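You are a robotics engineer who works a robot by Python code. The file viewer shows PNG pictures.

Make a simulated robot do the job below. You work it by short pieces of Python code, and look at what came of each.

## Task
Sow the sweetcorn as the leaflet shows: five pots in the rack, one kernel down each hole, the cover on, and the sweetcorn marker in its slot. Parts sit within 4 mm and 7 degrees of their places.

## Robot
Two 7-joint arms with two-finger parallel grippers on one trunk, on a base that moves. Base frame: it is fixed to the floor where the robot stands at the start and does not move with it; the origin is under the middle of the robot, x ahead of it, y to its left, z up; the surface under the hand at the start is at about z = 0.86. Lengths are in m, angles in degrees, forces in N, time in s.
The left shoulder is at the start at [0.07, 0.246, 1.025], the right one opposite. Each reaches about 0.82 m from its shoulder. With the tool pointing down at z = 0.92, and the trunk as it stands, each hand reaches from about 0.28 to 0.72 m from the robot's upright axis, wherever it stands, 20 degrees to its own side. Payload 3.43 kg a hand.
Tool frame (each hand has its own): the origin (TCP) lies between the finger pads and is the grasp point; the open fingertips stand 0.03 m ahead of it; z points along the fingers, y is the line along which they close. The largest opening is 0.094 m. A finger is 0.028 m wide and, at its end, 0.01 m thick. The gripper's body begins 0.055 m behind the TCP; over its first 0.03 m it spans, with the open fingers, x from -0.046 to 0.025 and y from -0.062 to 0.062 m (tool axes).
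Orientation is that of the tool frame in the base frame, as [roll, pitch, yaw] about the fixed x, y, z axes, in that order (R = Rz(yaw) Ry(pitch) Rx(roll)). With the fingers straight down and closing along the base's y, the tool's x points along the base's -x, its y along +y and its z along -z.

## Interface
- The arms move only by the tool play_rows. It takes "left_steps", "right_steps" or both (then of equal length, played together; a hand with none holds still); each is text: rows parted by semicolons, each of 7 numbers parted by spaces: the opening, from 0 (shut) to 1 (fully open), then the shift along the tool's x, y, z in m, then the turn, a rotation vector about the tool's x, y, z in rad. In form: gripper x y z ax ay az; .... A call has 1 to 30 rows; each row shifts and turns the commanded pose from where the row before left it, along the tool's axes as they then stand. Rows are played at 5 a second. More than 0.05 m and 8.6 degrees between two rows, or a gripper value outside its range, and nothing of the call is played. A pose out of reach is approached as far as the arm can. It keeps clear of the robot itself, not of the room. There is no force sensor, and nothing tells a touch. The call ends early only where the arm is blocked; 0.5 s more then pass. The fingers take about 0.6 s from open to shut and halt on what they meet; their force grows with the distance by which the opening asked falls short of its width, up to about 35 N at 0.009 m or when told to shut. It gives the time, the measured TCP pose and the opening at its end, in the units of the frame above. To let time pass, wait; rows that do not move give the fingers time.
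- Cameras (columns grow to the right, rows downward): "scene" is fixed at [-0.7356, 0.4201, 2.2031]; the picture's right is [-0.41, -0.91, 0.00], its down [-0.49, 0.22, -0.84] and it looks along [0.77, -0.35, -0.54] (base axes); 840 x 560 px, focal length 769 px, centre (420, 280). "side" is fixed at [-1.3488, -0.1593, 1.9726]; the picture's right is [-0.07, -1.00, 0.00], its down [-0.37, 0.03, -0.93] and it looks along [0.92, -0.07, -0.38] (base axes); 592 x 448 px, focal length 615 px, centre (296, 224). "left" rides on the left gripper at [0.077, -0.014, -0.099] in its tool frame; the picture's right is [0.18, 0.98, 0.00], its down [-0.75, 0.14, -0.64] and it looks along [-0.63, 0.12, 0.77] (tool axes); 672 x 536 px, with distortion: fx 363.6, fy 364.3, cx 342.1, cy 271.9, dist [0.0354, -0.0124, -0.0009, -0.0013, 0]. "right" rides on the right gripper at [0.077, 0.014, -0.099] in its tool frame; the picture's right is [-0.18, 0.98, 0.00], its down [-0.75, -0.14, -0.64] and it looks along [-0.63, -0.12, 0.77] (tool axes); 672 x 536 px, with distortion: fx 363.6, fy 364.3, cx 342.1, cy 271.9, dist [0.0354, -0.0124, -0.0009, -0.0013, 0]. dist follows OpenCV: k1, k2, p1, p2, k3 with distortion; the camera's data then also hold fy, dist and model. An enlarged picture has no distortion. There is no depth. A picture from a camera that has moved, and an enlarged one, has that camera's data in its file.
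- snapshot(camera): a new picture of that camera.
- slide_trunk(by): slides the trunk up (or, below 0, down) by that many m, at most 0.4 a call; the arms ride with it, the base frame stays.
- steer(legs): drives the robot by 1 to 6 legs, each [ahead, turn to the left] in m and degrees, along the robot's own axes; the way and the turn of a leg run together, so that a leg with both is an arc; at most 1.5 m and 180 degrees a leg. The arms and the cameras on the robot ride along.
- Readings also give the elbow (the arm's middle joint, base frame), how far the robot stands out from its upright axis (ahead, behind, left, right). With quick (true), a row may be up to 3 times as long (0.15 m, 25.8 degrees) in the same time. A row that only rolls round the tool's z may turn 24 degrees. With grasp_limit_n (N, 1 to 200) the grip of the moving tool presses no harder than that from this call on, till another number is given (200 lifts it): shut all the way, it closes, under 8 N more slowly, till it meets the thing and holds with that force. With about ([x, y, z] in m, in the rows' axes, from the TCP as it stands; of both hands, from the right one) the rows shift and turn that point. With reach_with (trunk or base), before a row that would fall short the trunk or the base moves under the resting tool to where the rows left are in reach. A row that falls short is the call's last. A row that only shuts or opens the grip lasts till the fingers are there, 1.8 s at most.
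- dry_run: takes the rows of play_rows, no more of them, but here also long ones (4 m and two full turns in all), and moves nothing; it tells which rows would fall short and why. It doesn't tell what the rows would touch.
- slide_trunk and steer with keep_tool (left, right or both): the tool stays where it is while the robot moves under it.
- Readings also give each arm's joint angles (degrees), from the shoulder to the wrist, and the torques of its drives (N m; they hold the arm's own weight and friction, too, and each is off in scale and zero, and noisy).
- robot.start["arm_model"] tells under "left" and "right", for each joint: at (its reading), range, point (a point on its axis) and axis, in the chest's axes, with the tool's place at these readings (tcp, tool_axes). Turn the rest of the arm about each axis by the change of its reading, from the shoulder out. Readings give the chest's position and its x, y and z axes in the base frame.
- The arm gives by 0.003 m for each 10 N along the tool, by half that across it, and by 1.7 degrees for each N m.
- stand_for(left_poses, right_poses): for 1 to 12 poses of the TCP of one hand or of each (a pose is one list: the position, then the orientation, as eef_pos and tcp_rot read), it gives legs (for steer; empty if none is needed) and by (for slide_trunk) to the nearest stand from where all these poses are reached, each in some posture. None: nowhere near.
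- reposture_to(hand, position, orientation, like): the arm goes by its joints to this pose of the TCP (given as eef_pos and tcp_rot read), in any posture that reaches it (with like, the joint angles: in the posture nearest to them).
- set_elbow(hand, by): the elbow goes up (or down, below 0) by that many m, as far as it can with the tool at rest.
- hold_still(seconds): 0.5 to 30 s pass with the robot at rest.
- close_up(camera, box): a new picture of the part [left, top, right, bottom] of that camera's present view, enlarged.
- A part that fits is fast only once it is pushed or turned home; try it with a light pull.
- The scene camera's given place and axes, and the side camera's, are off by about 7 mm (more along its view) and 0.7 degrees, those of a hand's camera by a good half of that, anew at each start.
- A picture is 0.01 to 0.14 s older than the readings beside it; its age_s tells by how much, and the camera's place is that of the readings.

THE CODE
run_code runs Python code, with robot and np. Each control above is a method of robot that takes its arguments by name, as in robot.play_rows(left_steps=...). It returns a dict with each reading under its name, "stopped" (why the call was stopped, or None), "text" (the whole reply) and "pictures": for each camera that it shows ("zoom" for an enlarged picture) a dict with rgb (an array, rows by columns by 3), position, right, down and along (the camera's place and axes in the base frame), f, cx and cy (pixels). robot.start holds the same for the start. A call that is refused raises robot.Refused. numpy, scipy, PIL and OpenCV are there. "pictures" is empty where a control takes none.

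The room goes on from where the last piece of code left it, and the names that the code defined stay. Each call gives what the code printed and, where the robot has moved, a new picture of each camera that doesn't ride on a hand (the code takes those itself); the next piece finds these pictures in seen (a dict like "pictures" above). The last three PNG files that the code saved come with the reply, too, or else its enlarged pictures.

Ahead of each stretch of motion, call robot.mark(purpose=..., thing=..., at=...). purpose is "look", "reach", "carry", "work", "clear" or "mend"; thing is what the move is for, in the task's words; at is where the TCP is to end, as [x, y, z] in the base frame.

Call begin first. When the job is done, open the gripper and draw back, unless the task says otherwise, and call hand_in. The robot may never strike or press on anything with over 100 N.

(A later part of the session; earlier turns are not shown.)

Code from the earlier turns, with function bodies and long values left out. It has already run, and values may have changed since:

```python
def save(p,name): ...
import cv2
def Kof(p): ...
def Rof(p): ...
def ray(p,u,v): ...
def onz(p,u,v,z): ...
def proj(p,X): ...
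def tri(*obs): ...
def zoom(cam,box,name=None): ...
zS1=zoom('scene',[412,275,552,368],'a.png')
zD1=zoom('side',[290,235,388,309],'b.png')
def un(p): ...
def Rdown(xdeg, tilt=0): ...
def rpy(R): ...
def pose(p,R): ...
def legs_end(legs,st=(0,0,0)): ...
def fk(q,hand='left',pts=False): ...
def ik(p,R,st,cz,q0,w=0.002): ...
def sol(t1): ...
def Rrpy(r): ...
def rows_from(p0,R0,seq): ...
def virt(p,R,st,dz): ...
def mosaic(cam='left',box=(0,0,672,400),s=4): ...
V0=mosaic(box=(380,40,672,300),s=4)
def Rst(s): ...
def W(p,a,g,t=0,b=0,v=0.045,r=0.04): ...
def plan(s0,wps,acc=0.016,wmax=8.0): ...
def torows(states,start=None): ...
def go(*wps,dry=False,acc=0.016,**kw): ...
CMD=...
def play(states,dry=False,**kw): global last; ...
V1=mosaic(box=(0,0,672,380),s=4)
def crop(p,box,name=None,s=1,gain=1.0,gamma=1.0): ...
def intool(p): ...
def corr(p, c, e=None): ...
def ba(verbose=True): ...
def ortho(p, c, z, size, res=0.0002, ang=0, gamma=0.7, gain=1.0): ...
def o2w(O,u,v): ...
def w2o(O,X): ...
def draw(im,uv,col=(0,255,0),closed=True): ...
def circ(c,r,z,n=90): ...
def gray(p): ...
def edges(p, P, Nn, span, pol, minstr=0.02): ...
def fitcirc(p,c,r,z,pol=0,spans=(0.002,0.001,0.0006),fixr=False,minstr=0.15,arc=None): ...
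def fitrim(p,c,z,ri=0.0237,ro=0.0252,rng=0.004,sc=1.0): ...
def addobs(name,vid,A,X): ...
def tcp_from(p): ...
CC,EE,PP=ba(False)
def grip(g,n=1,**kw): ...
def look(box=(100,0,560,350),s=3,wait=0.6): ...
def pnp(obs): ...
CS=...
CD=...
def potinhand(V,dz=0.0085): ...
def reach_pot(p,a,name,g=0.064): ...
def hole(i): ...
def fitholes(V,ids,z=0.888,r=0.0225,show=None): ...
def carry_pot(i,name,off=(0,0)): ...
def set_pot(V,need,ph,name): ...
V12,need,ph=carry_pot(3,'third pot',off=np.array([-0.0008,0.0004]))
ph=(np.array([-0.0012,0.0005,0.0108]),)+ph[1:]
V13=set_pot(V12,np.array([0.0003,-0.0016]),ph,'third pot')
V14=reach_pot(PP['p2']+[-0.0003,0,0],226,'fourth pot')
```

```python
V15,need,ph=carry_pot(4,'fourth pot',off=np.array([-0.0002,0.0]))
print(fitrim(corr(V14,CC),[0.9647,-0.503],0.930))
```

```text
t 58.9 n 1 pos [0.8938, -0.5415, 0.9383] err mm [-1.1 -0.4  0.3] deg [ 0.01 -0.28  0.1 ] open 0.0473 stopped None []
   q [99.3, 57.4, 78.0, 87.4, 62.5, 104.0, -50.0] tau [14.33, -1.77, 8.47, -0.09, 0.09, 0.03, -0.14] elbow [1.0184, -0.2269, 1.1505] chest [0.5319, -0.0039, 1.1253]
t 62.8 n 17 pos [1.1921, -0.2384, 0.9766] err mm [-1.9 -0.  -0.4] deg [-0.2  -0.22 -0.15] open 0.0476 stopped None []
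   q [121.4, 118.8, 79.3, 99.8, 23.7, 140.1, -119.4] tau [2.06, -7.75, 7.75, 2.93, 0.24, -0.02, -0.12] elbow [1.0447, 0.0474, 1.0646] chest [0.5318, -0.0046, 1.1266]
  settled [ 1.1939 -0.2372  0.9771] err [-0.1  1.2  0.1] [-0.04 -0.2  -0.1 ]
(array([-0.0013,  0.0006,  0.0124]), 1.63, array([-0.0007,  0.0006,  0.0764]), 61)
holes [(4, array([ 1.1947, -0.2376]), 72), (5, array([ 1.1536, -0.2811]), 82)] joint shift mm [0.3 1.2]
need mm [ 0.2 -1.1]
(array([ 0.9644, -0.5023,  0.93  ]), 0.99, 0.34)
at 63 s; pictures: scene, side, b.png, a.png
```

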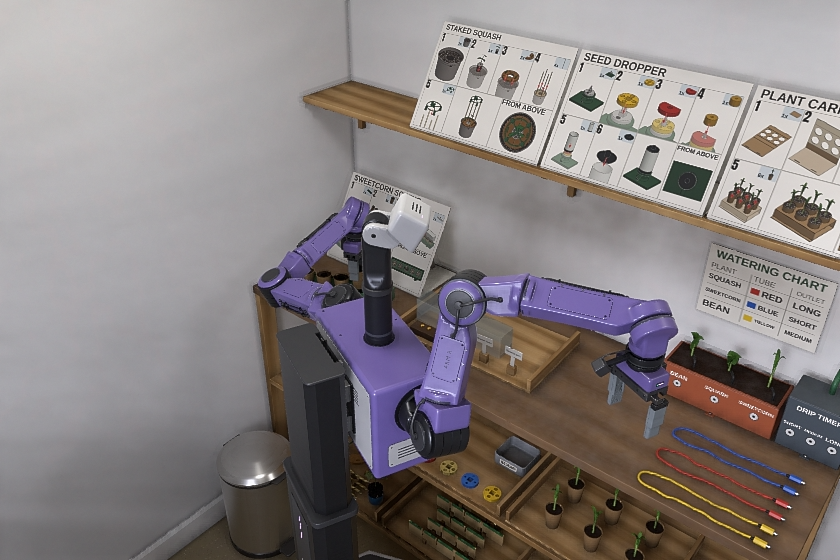

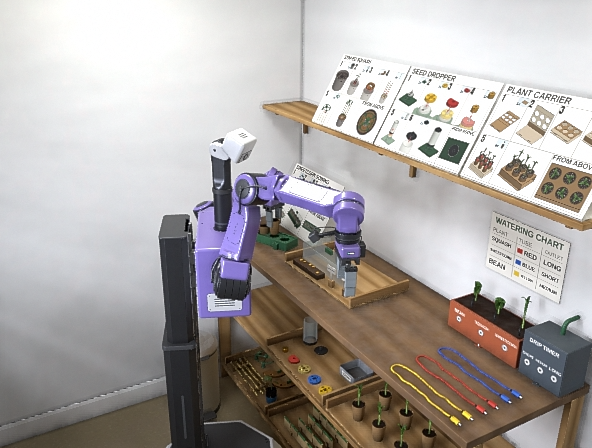

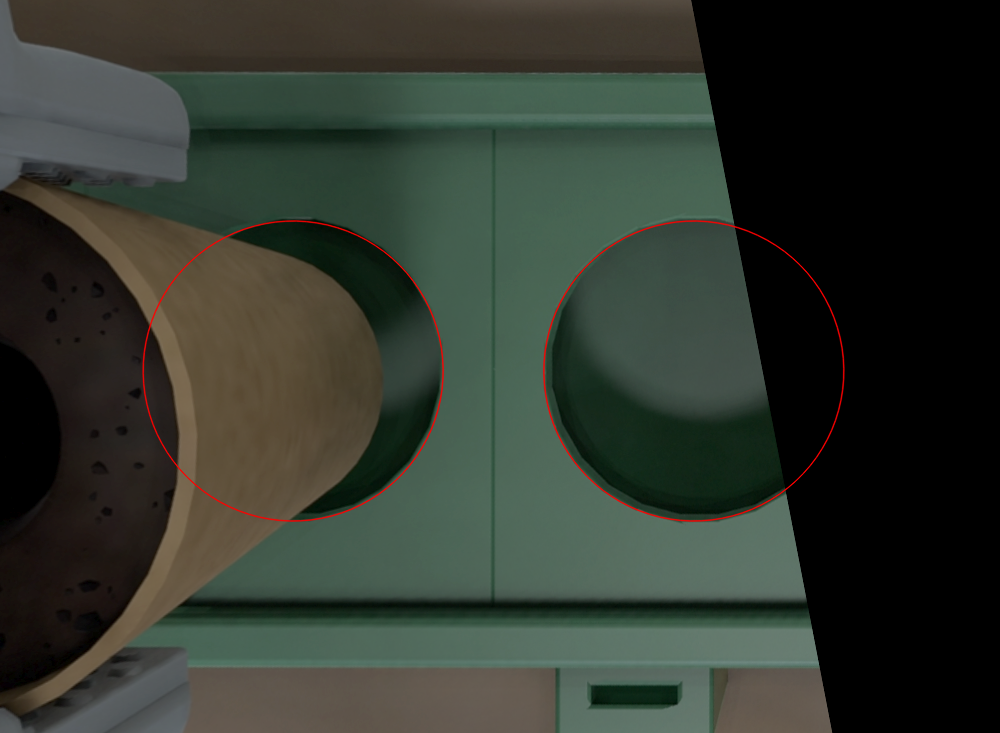

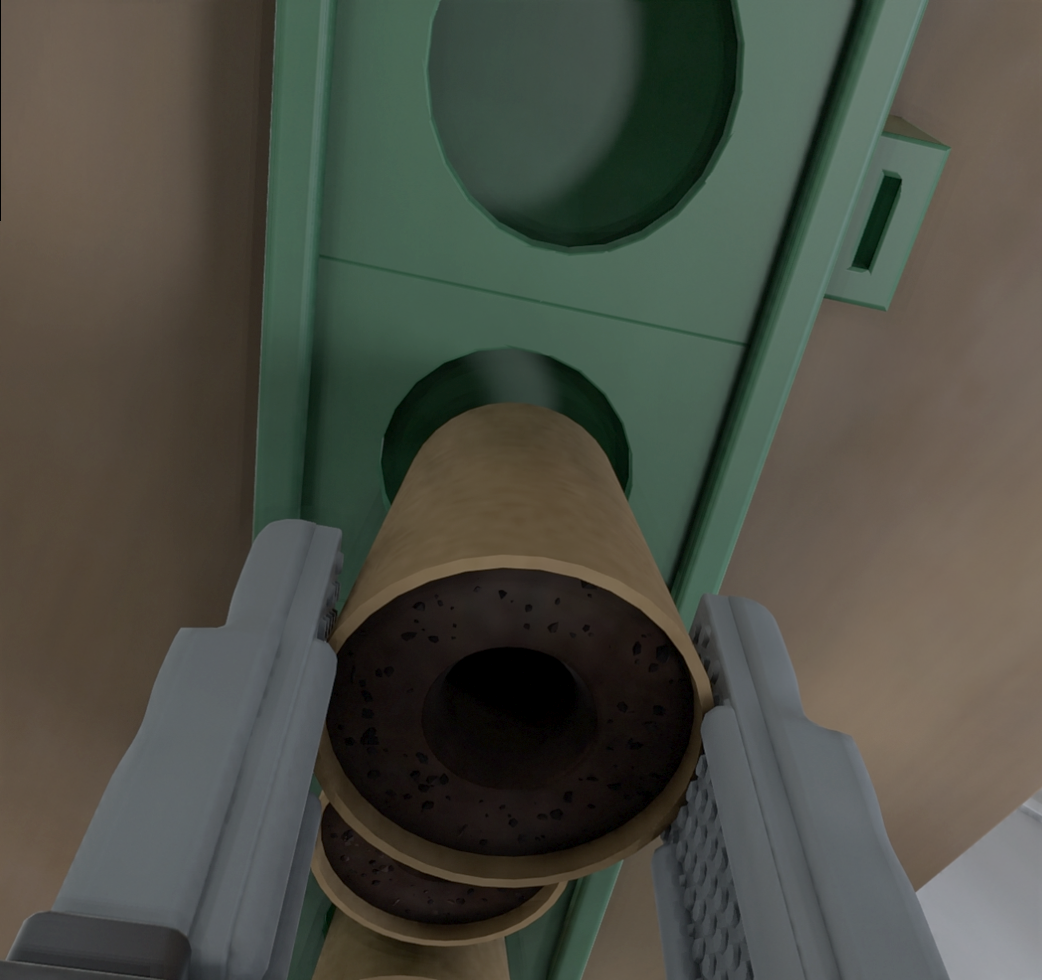

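```python
SL1=mosaic(box=(410,10,520,120),s=6)
ph=(np.array([-0.0002,0.0005,0.0105]),)+ph[1:]
V16=set_pot(V15,np.array([0.0003,-0.0009]),ph,'fourth pot'); fitholes(V16,[4,5]); print(hole(4))
SL2=mosaic(box=(470,10,620,150),s=6); crop(SL1,(0,0,1400,1100),'b.png',gamma=0.7); crop(SL2,(0,0,1400,1100),'c.png',gamma=0.7)
```

```text
t 64.3 n 5 pos [1.1918, -0.2387, 0.9356] err mm [-2.4 -0.5 -1.6] deg [-0.13 -0.29 -0.15] open 0.0476 stopped None []
   q [125.7, 121.4, 71.5, 99.9, 25.0, 133.0, -115.5] tau [1.97, -8.49, 7.89, 3.31, 0.15, -0.01, -0.1] elbow [1.0386, 0.0512, 1.0442] chest [0.5318, -0.0047, 1.1266]
t 64.8 n 1 pos [1.1918, -0.2387, 0.9354] err mm [-2.4 -0.5 -1.8] deg [-0.2  -0.22 -0.15] open 0.0645 stopped None []
   q [125.8, 121.4, 71.4, 99.9, 25.0, 133.0, -115.5] tau [1.63, -9.44, 7.87, 2.8, 0.15, 0.05, -0.15] elbow [1.0386, 0.0512, 1.0442] chest [0.5317, -0.0047, 1.1266]
  settled [ 1.195  -0.2389  0.9353] err [ 0.8 -0.7 -1.9] [ 0.   -0.2  -0.14]
(array([0.0006, 0.0002, 0.0105]), 1.99, array([ 0.0027, -0.0027,  0.0745]), 16) rim at [ 1.1945 -0.2392  0.9247]
holes [(4, array([ 1.1944, -0.2402]), 27), (5, array([ 1.1532, -0.2819]), 76)] joint shift mm [-0.1  0.5]
[ 1.1942 -0.2384]
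at 65 s; pictures: scene, side, a.png, b.png, c.png
```

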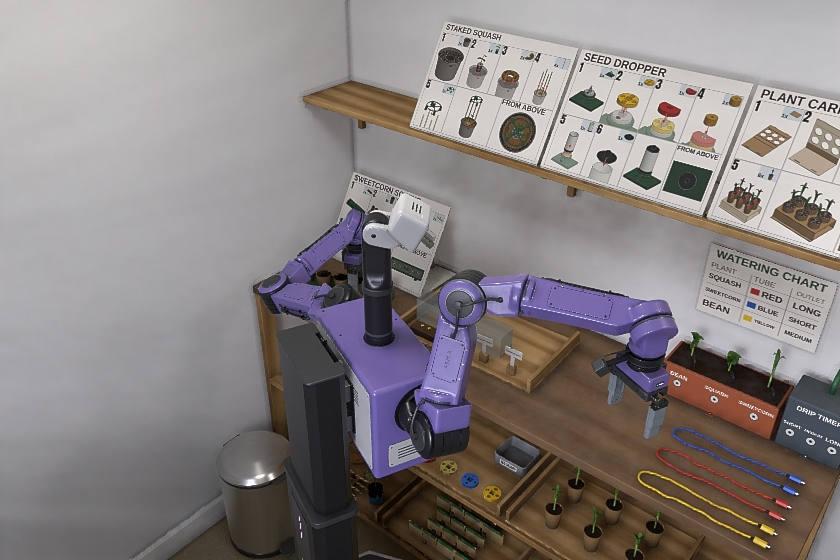

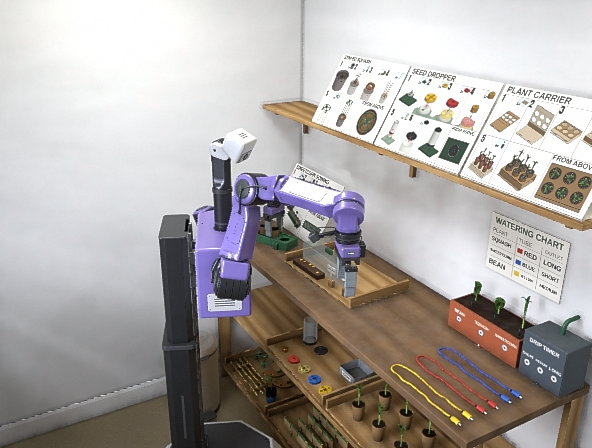

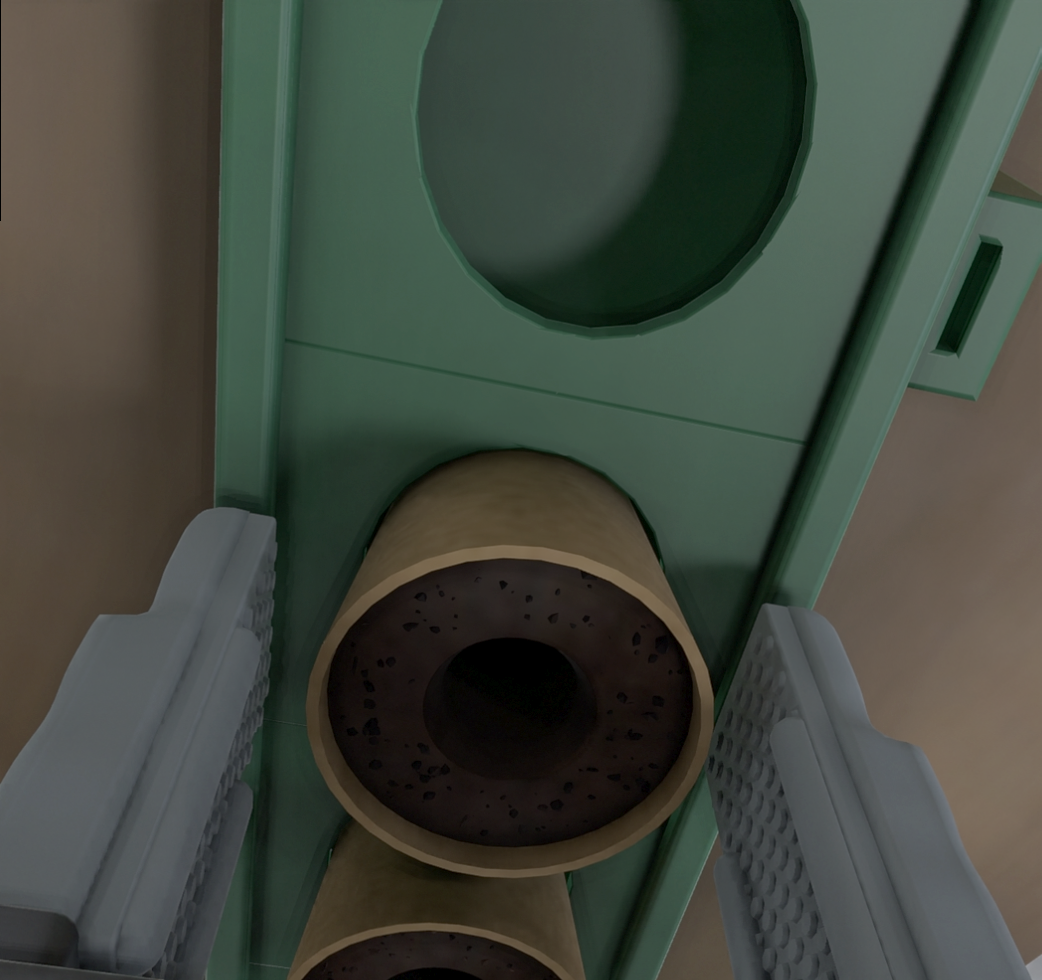

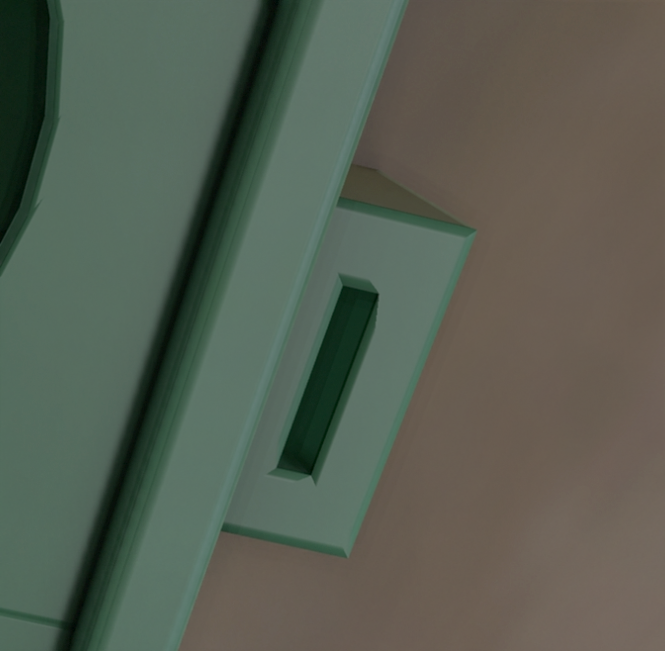

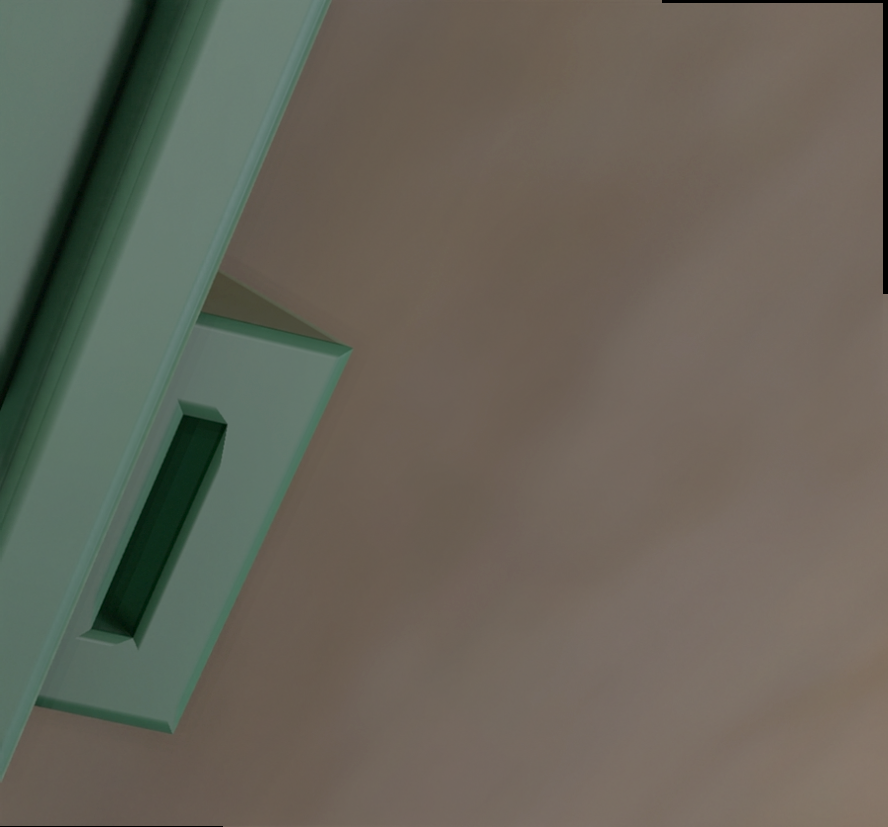

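```python
V17=reach_pot(np.array([0.9647,-0.503,0.93]),226,'fifth pot',g=0.063); crop(V17,(0,0,1400,1100),'a.png',gamma=0.7)
V17b=mosaic(box=(440,100,672,380),s=3); crop(V17b,(0,0,1400,1100),'b.png',gamma=0.7)
```

```text
t 68.5 n 16 pos [0.964, -0.5015, 0.9379] err mm [-0.7  1.5 -0.1] deg [-0.21 -0.07  0.  ] open 0.0629 stopped None []
   q [111.7, 67.7, 63.0, 91.9, 67.0, 99.8, -55.7] tau [11.95, -3.3, 8.5, -0.21, 0.21, 0.0, -0.13] elbow [1.0417, -0.1775, 1.1629] chest [0.5317, -0.0047, 1.1266]
  settled [ 0.9656 -0.5025  0.9378] err [ 0.9  0.5 -0.2] [-0.02 -0.23  0.09]
pot (array([ 0.9646, -0.503 ,  0.93  ]), 0.995, 1.76) in tool mm [1.  0.5 7.7]
at 69 s; pictures: scene, side, a.png, b.png
```

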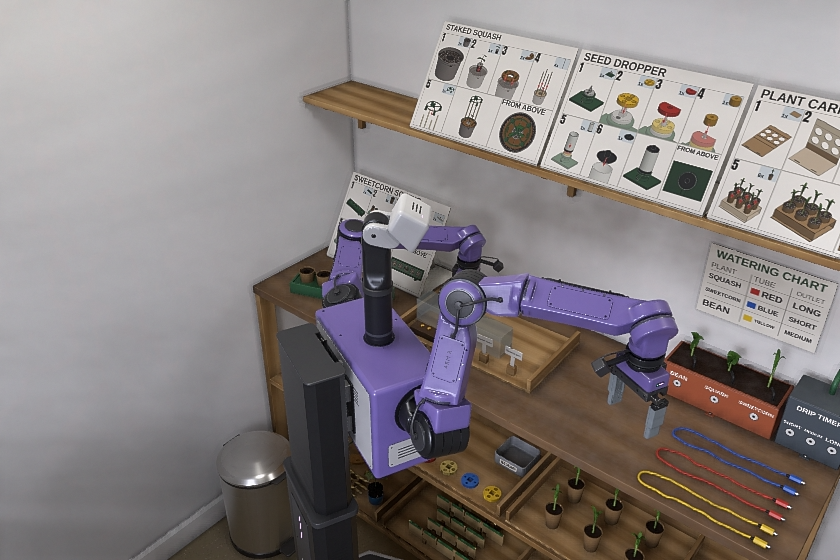

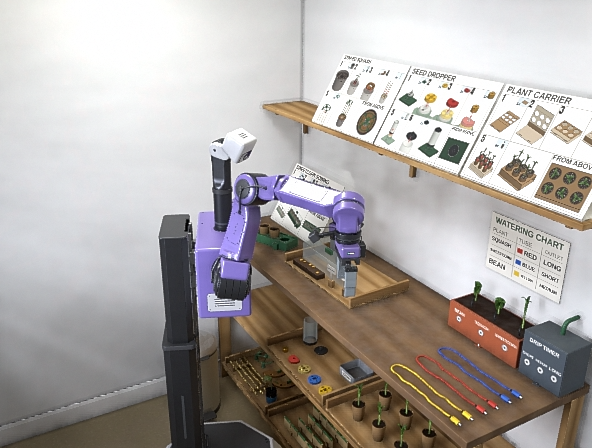

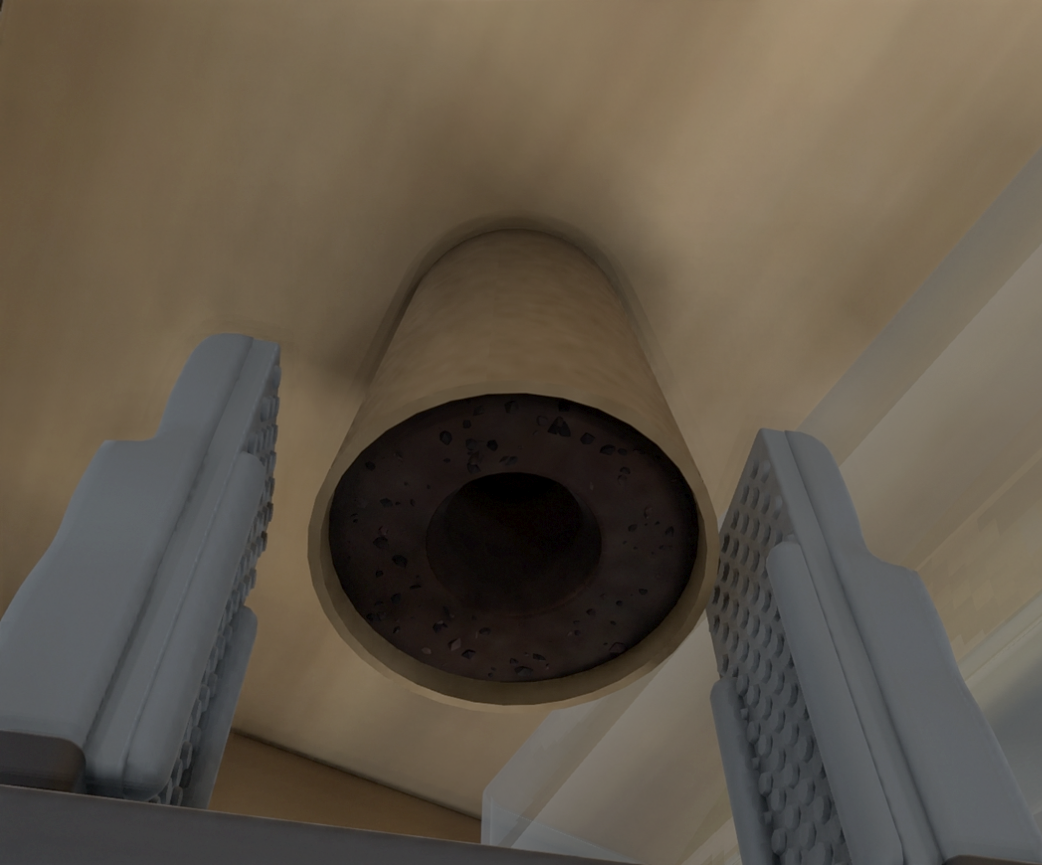

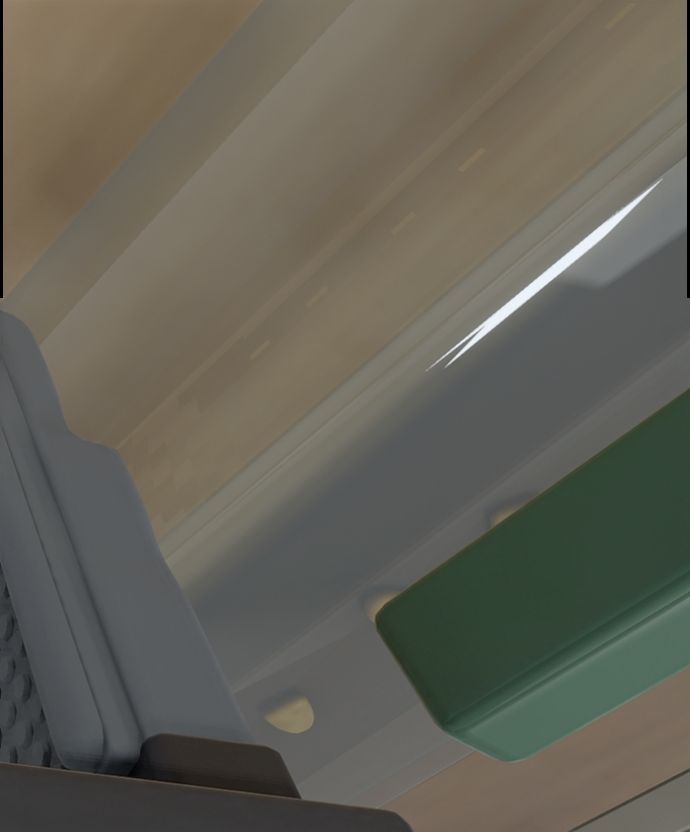

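```python
V18,need,ph=carry_pot(5,'fifth pot',off=np.array([0.0005,0.0003]))
V18b=mosaic(box=(170,0,560,230),s=4); crop(V18b,(0,0,1600,1000),'c.png',gamma=0.7,s=0.8)
```

```text
t 69.7 n 1 pos [0.9642, -0.5017, 0.9382] err mm [-0.5  1.3  0.2] deg [-0.21 -0.07  0.  ] open 0.0476 stopped None []
   q [111.7, 67.7, 63.0, 91.8, 67.0, 99.8, -55.8] tau [11.77, -4.26, 8.58, -0.53, 0.18, 0.01, -0.15] elbow [1.0438, -0.1756, 1.1646] chest [0.5317, -0.0048, 1.1266]
t 73.0 n 14 pos [1.1522, -0.2831, 0.9778] err mm [-1.6 -1.   0.8] deg [-0.    0.14 -0.25] open 0.0476 stopped None []
   q [129.2, 114.1, 71.4, 103.2, 22.5, 143.2, -112.5] tau [3.53, -9.03, 7.84, 2.84, 0.2, 0.02, -0.13] elbow [1.0546, 0.0164, 1.0556] chest [0.5306, -0.0031, 1.1236]
  settled [ 1.1541 -0.2834  0.9787] err [ 0.3 -1.2  1.7] [ 0.08  0.15 -0.38]
(array([-0.0002,  0.0001,  0.0096]), 1.59, array([0.0006, 0.0009, 0.0736]), 61)
holes [(5, array([ 1.1536, -0.2821]), 70)] joint shift mm [0.3 0.3]
need mm [0.1 1. ]
at 73 s; pictures: scene, side, b.png, a.png, c.png
```

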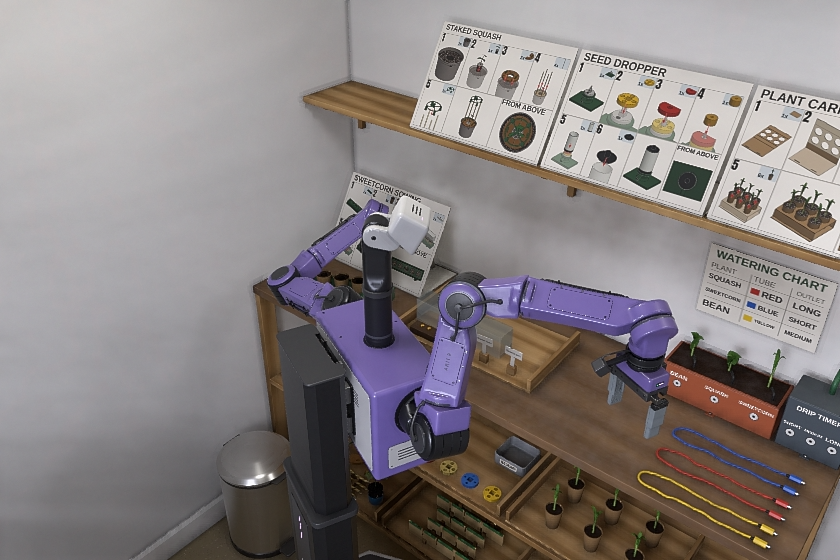

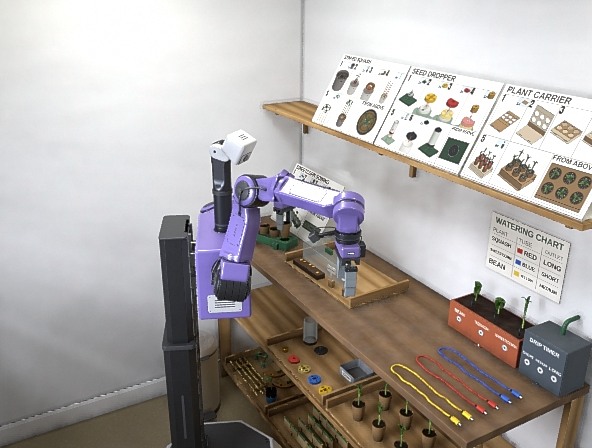

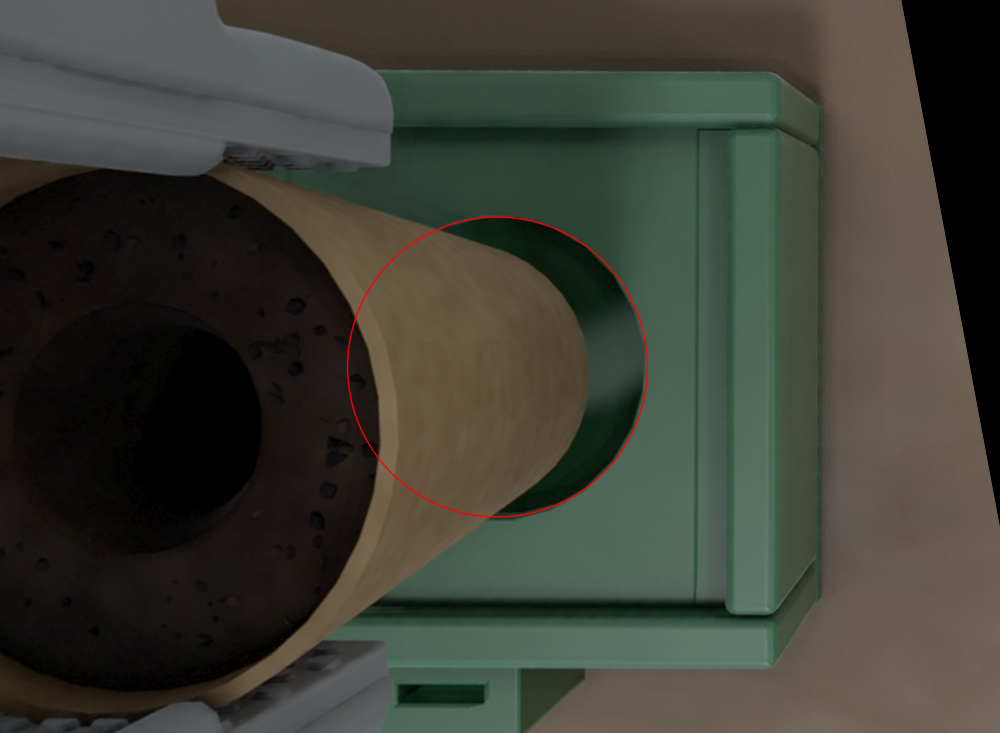

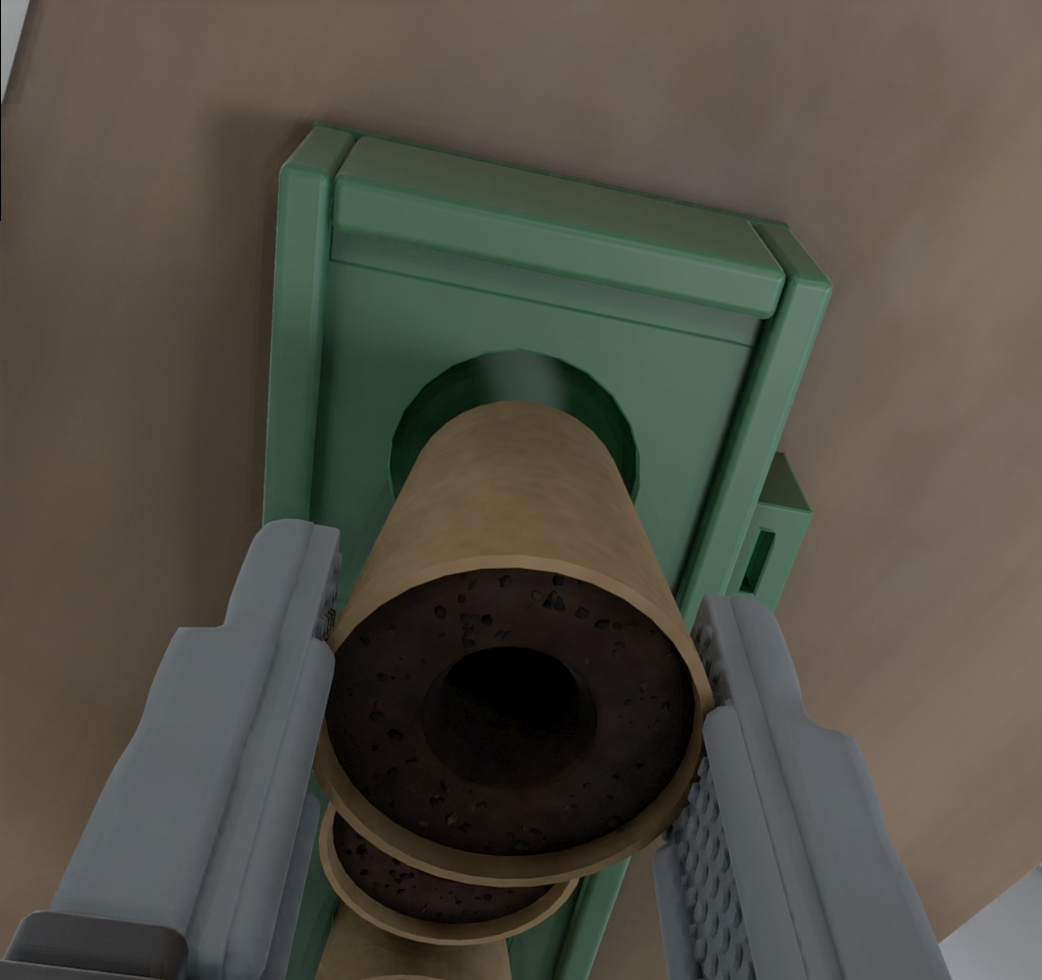

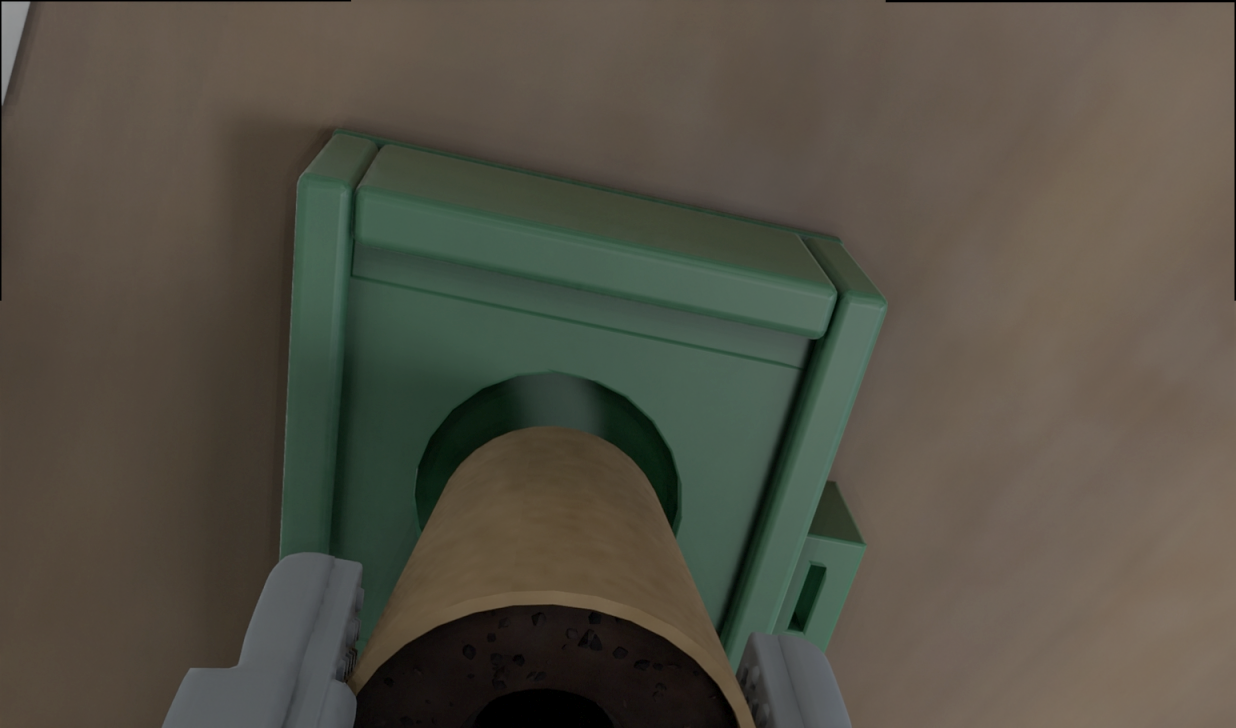

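```python
V19=set_pot(V18,need,ph,'fifth pot'); print(hole(5))
V19b=mosaic(box=(170,0,600,260),s=4)
zk=zoom('side',[290,250,340,288],'b.png'); zk2=zoom('scene',[405,305,475,352],'c.png')
```

```text
t 74.4 n 5 pos [1.1527, -0.2817, 0.9367] err mm [-1.4 -0.4  0.4] deg [-0.    0.14 -0.25] open 0.0476 stopped None []
   q [132.7, 117.6, 64.0, 103.9, 23.9, 135.9, -108.3] tau [3.55, -9.65, 7.8, 3.32, 0.24, 0.01, -0.11] elbow [1.0457, 0.0236, 1.0377] chest [0.5306, -0.0031, 1.1236]
t 75.1 n 1 pos [1.1526, -0.2817, 0.9364] err mm [-1.5 -0.4  0.1] deg [-0.06 -0.36  0.35] open 0.0637 stopped None []
   q [132.9, 117.9, 63.9, 104.3, 23.5, 135.6, -107.6] tau [2.88, -10.21, 7.7, 2.93, 0.25, 0.13, -0.19] elbow [1.043, 0.0243, 1.0373] chest [0.5305, -0.0031, 1.1236]
  settled [ 1.1518 -0.2825  0.9362] err [-2.3 -1.3 -0.1] [-0.14 -0.29  0.23]
(array([0.0013, 0.0008, 0.0105]), 1.97, array([0.0035, 0.0012, 0.0745]), 15) rim at [ 1.1503 -0.283   0.9257]
[ 1.1533 -0.2824]
at 75 s; pictures: scene, side, a.png, b.png, c.png
```

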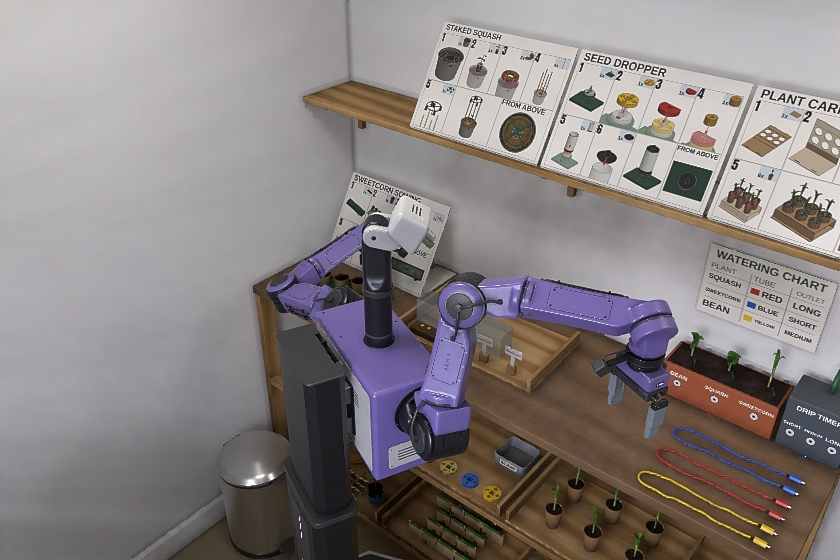

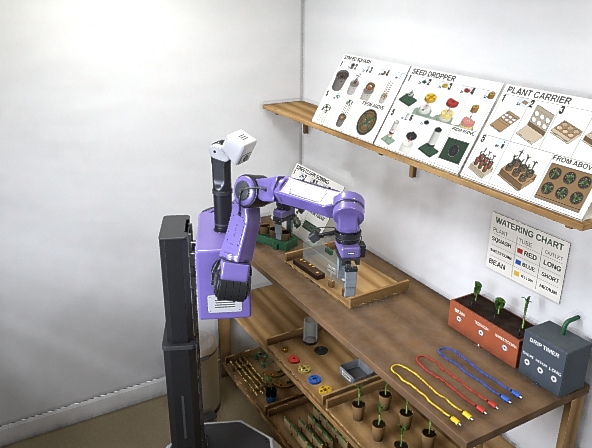

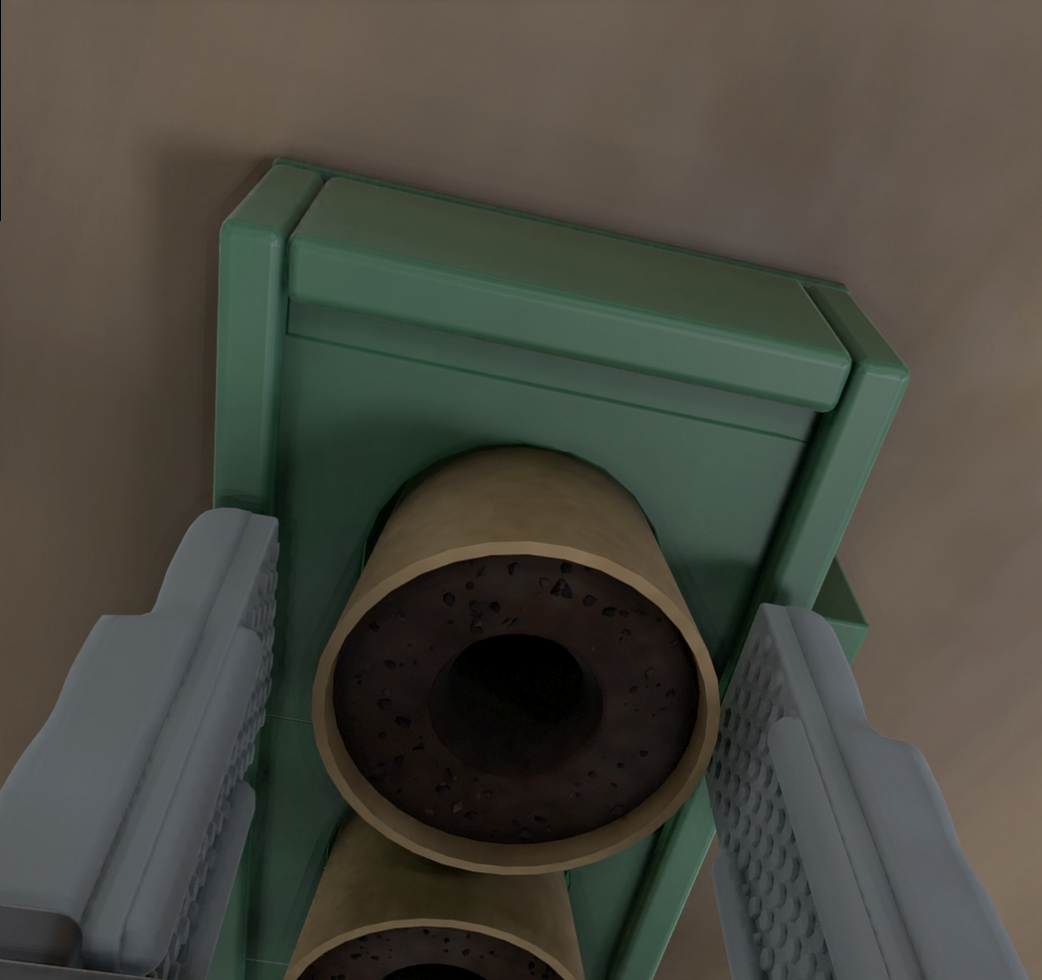

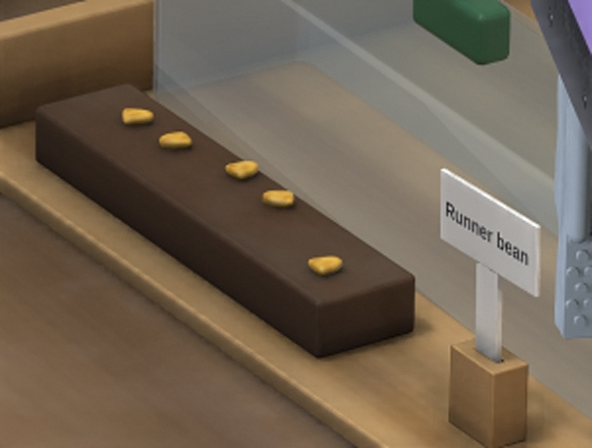

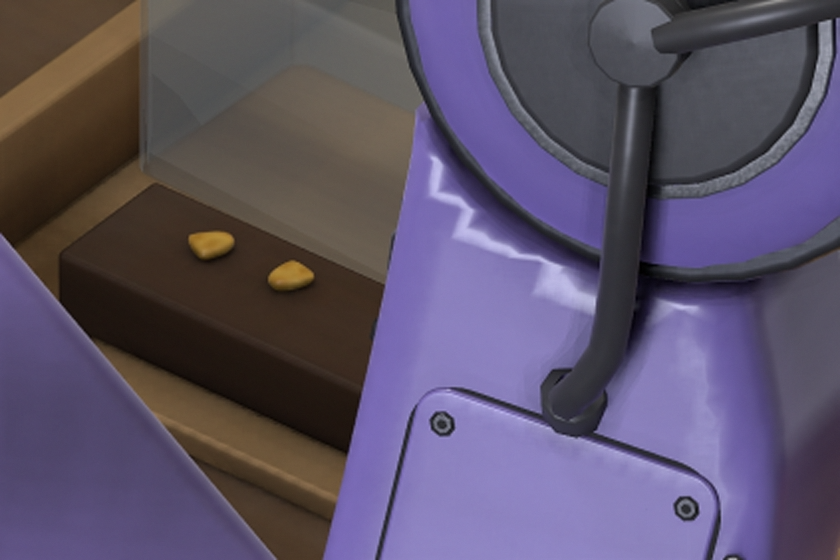

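```python
s1=corr(zS1,CS); d1=corr(zD1,CD); KP={}
for n,a,b in [(1,(63,304),(70,150)),(2,(103,320),(88,163)),(3,(162,337),(123,178)),(4,(203,357),(142,193)),(5,(271,411),(165,227))]:
    KP[n]=onz(s1,*a,0.8885); print(n,KP[n],tri((s1,*a),(d1,*b)))
c=CMD['s'].copy(); k=KP[1]
wp=[W([c[0],c[1],1.0],c[3],c[6],r=0.04),W([k[0],k[1],1.0],208,0.06,r=0.015),W([k[0],k[1],0.985],208,0.06)]
print(robot.dry_run(left_steps=torows(plan(c,wp+[W([k[0],k[1],0.916],208,0.02)])))['text'])
robot.mark(purpose='reach',thing='first kernel',at=[float(k[0]),float(k[1]),0.917])
go(*wp)
V20=look(box=(120,0,560,350),s=4); crop(V20,(0,0,2000,1400),'a.png',gamma=0.7,s=0.7)
```

```text
1 [ 0.9389 -0.3409  0.8885] (array([ 0.939 , -0.3412,  0.889 ]), [0.000530077695030951, 0.0005300776950310526])
2 [ 0.9188 -0.3532  0.8885] (array([ 0.9165, -0.3521,  0.8902]), [0.0001442035652214772, 0.00014420356522154812])
3 [ 0.8944 -0.3735  0.8885] (array([ 0.8946, -0.3737,  0.8886]), [0.00023958602200206333, 0.00023958602200245435])
4 [ 0.8716 -0.3846  0.8885] (array([ 0.8714, -0.3845,  0.8886]), [8.833837260968608e-06, 8.833837261027995e-06])
5 [ 0.8196 -0.3953  0.8885] (array([ 0.8183, -0.3947,  0.8895]), [1.2813086772161517e-05, 1.2813086772160908e-05])
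every row is in reach
t 77.9 n 10 pos [0.9371, -0.3416, 0.9858] err mm [-1.8 -0.7  0.8] deg [-0.04 -0.14  0.1 ] open 0.0612 stopped None []
   q [146.8, 101.4, 46.0, 129.0, 40.9, 133.4, -82.3] tau [6.19, -8.15, 7.05, 0.6, 0.25, 0.03, -0.19] elbow [1.0667, -0.0431, 1.087] chest [0.5314, -0.003, 1.1281]
  settled [ 0.9384 -0.3414  0.985 ] err [-0.5 -0.5  0. ] [-0.05 -0.08  0.1 ]
at 78 s; pictures: scene, side, a.png
```

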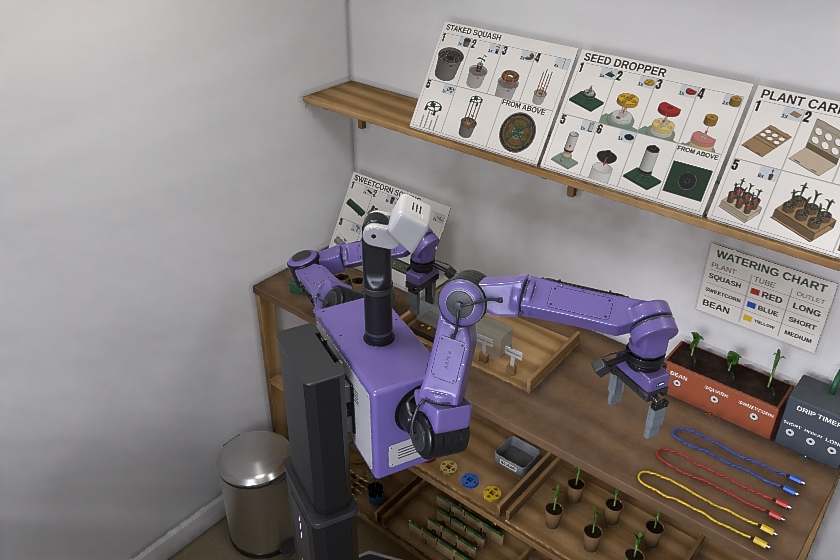

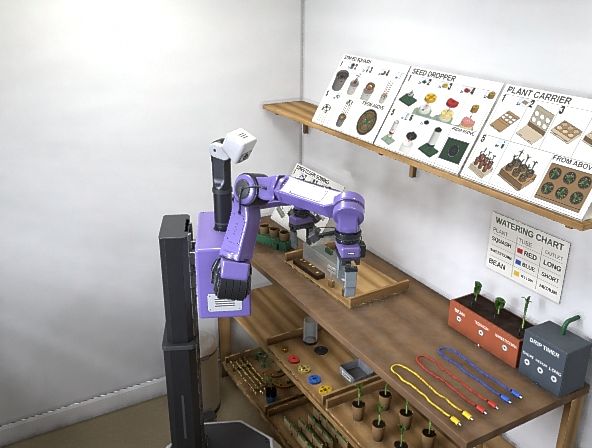

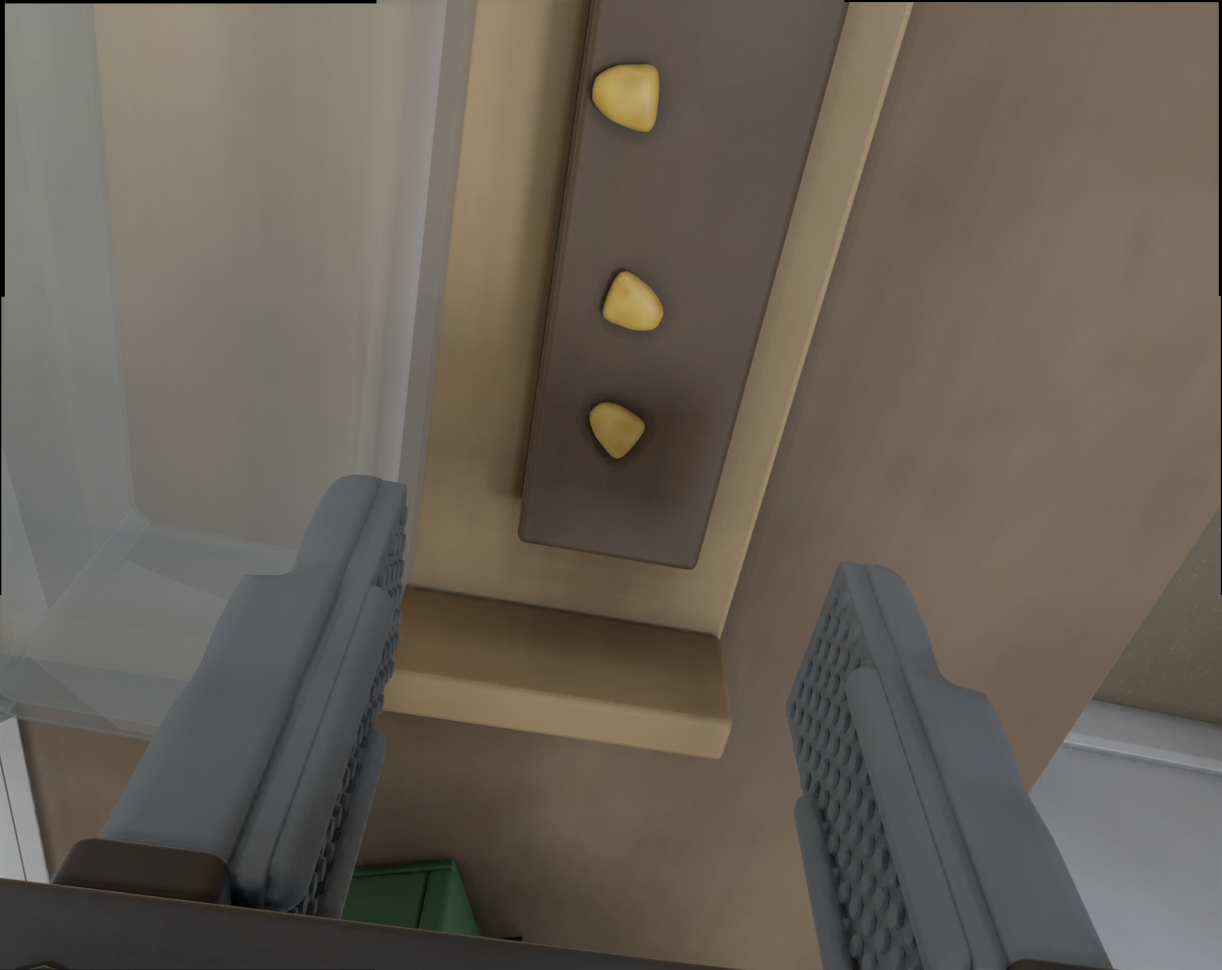

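```python
def kernels(V,z=0.8885,c=(0.885,-0.37),size=(0.2,0.09),e=None,show=None):
    A=corr(V,CC,e); O=ortho(A,c,z,size,res=0.00015,ang=208,gamma=1); im=O['rgb'].astype(np.float32)
    m=((im[...,0]-im[...,2])/(im.sum(2)+10)>0.21)&(im[...,0]>45)
    m=cv2.morphologyEx(m.astype(np.uint8),cv2.MORPH_OPEN,np.ones((5,5))); cs,_=cv2.findContours(m,cv2.RETR_EXTERNAL,cv2.CHAIN_APPROX_NONE); out=[]
    O2=ortho(A,c,z,size,res=0.00015,ang=208)
    for cn in cs:
        h=cv2.convexHull(cn); ar=cv2.contourArea(h)*0.15**2
        if not 40<ar<150: continue
        M=cv2.moments(h); cen=o2w(O,M['m10']/M['m00'],M['m01']/M['m00']); P=np.array([o2w(O,*q[0])[:2] for q in h])
        an=np.arange(0,180,10); wd=[np.ptp(P@[np.cos(np.radians(a)),np.sin(np.radians(a))])*1000 for a in an]
        out.append(dict(c=cen,P=P,ar=ar,wd=np.round(wd,1))); draw(O2['rgb'],h[:,0,:],(255,0,0))
    out.sort(key=lambda k:-k['c'][0])
    if show: save(O2,show)
    return out,O2
K20,O20=kernels(V20,show='a.png')
for k in K20: print(k['c'],round(k['ar']),k['wd'])
K1,_=kernels(V1,e=EE[1],show='b.png'); K0,_=kernels(V0,e=EE[0],show='c.png')
for k in K1+K0: print(k['c'],round(k['ar']),k['wd'])
```

```text
[ 0.9385 -0.3409  0.8885] 83 [ 9.5  9.8 10.3 10.7 11.3 11.6 11.8 11.6 11.3 10.9 11.1 11.1 11.  10.8 10.5 10.   9.7  9.4]
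[ 0.9183 -0.3533  0.8885] 83 [ 9.5  9.4  9.5  9.9 10.5 11.1 11.5 11.7 11.7 11.5 11.1 11.  11.  11.2 11.1 10.8 10.4  9.8]
[ 0.8937 -0.3746  0.8885] 82 [10.2  9.8  9.4  9.3  9.4  9.9 10.4 11.  11.4 11.6 11.5 11.3 10.8 11.  11.2 11.3 11.  10.7]
[ 0.8717 -0.3828  0.8885] 108 [11.1 11.7 12.4 12.9 13.2 13.4 13.4 13.1 12.7 12.6 12.5 12.2 11.7 11.3 10.9 10.7 10.6 10.7]
[ 0.8196 -0.3939  0.8885] 99 [11.3 11.1 11.  11.  11.4 11.9 12.3 12.5 12.6 12.4 12.  11.5 11.2 11.3 11.4 11.5 11.6 11.5]
[ 0.8937 -0.3748  0.8885] 59 [11.4 10.3  8.9  7.4  6.   6.   7.   8.1  9.3 10.2 10.8 11.3 11.6 12.1 12.5 12.7 12.6 12.2]
[ 0.8715 -0.3842  0.8885] 96 [10.7 11.  11.3 11.6 11.9 11.9 11.8 11.5 11.1 11.4 11.8 11.9 11.7 11.6 11.4 11.2 10.9 10.7]
[ 0.8196 -0.3952  0.8885] 89 [10.8 10.2 10.   9.7  9.9 10.3 10.8 11.4 11.7 11.7 11.6 11.3 11.2 11.8 12.  12.  11.7 11.3]
at 78 s; pictures: a.png, b.png, c.png
```

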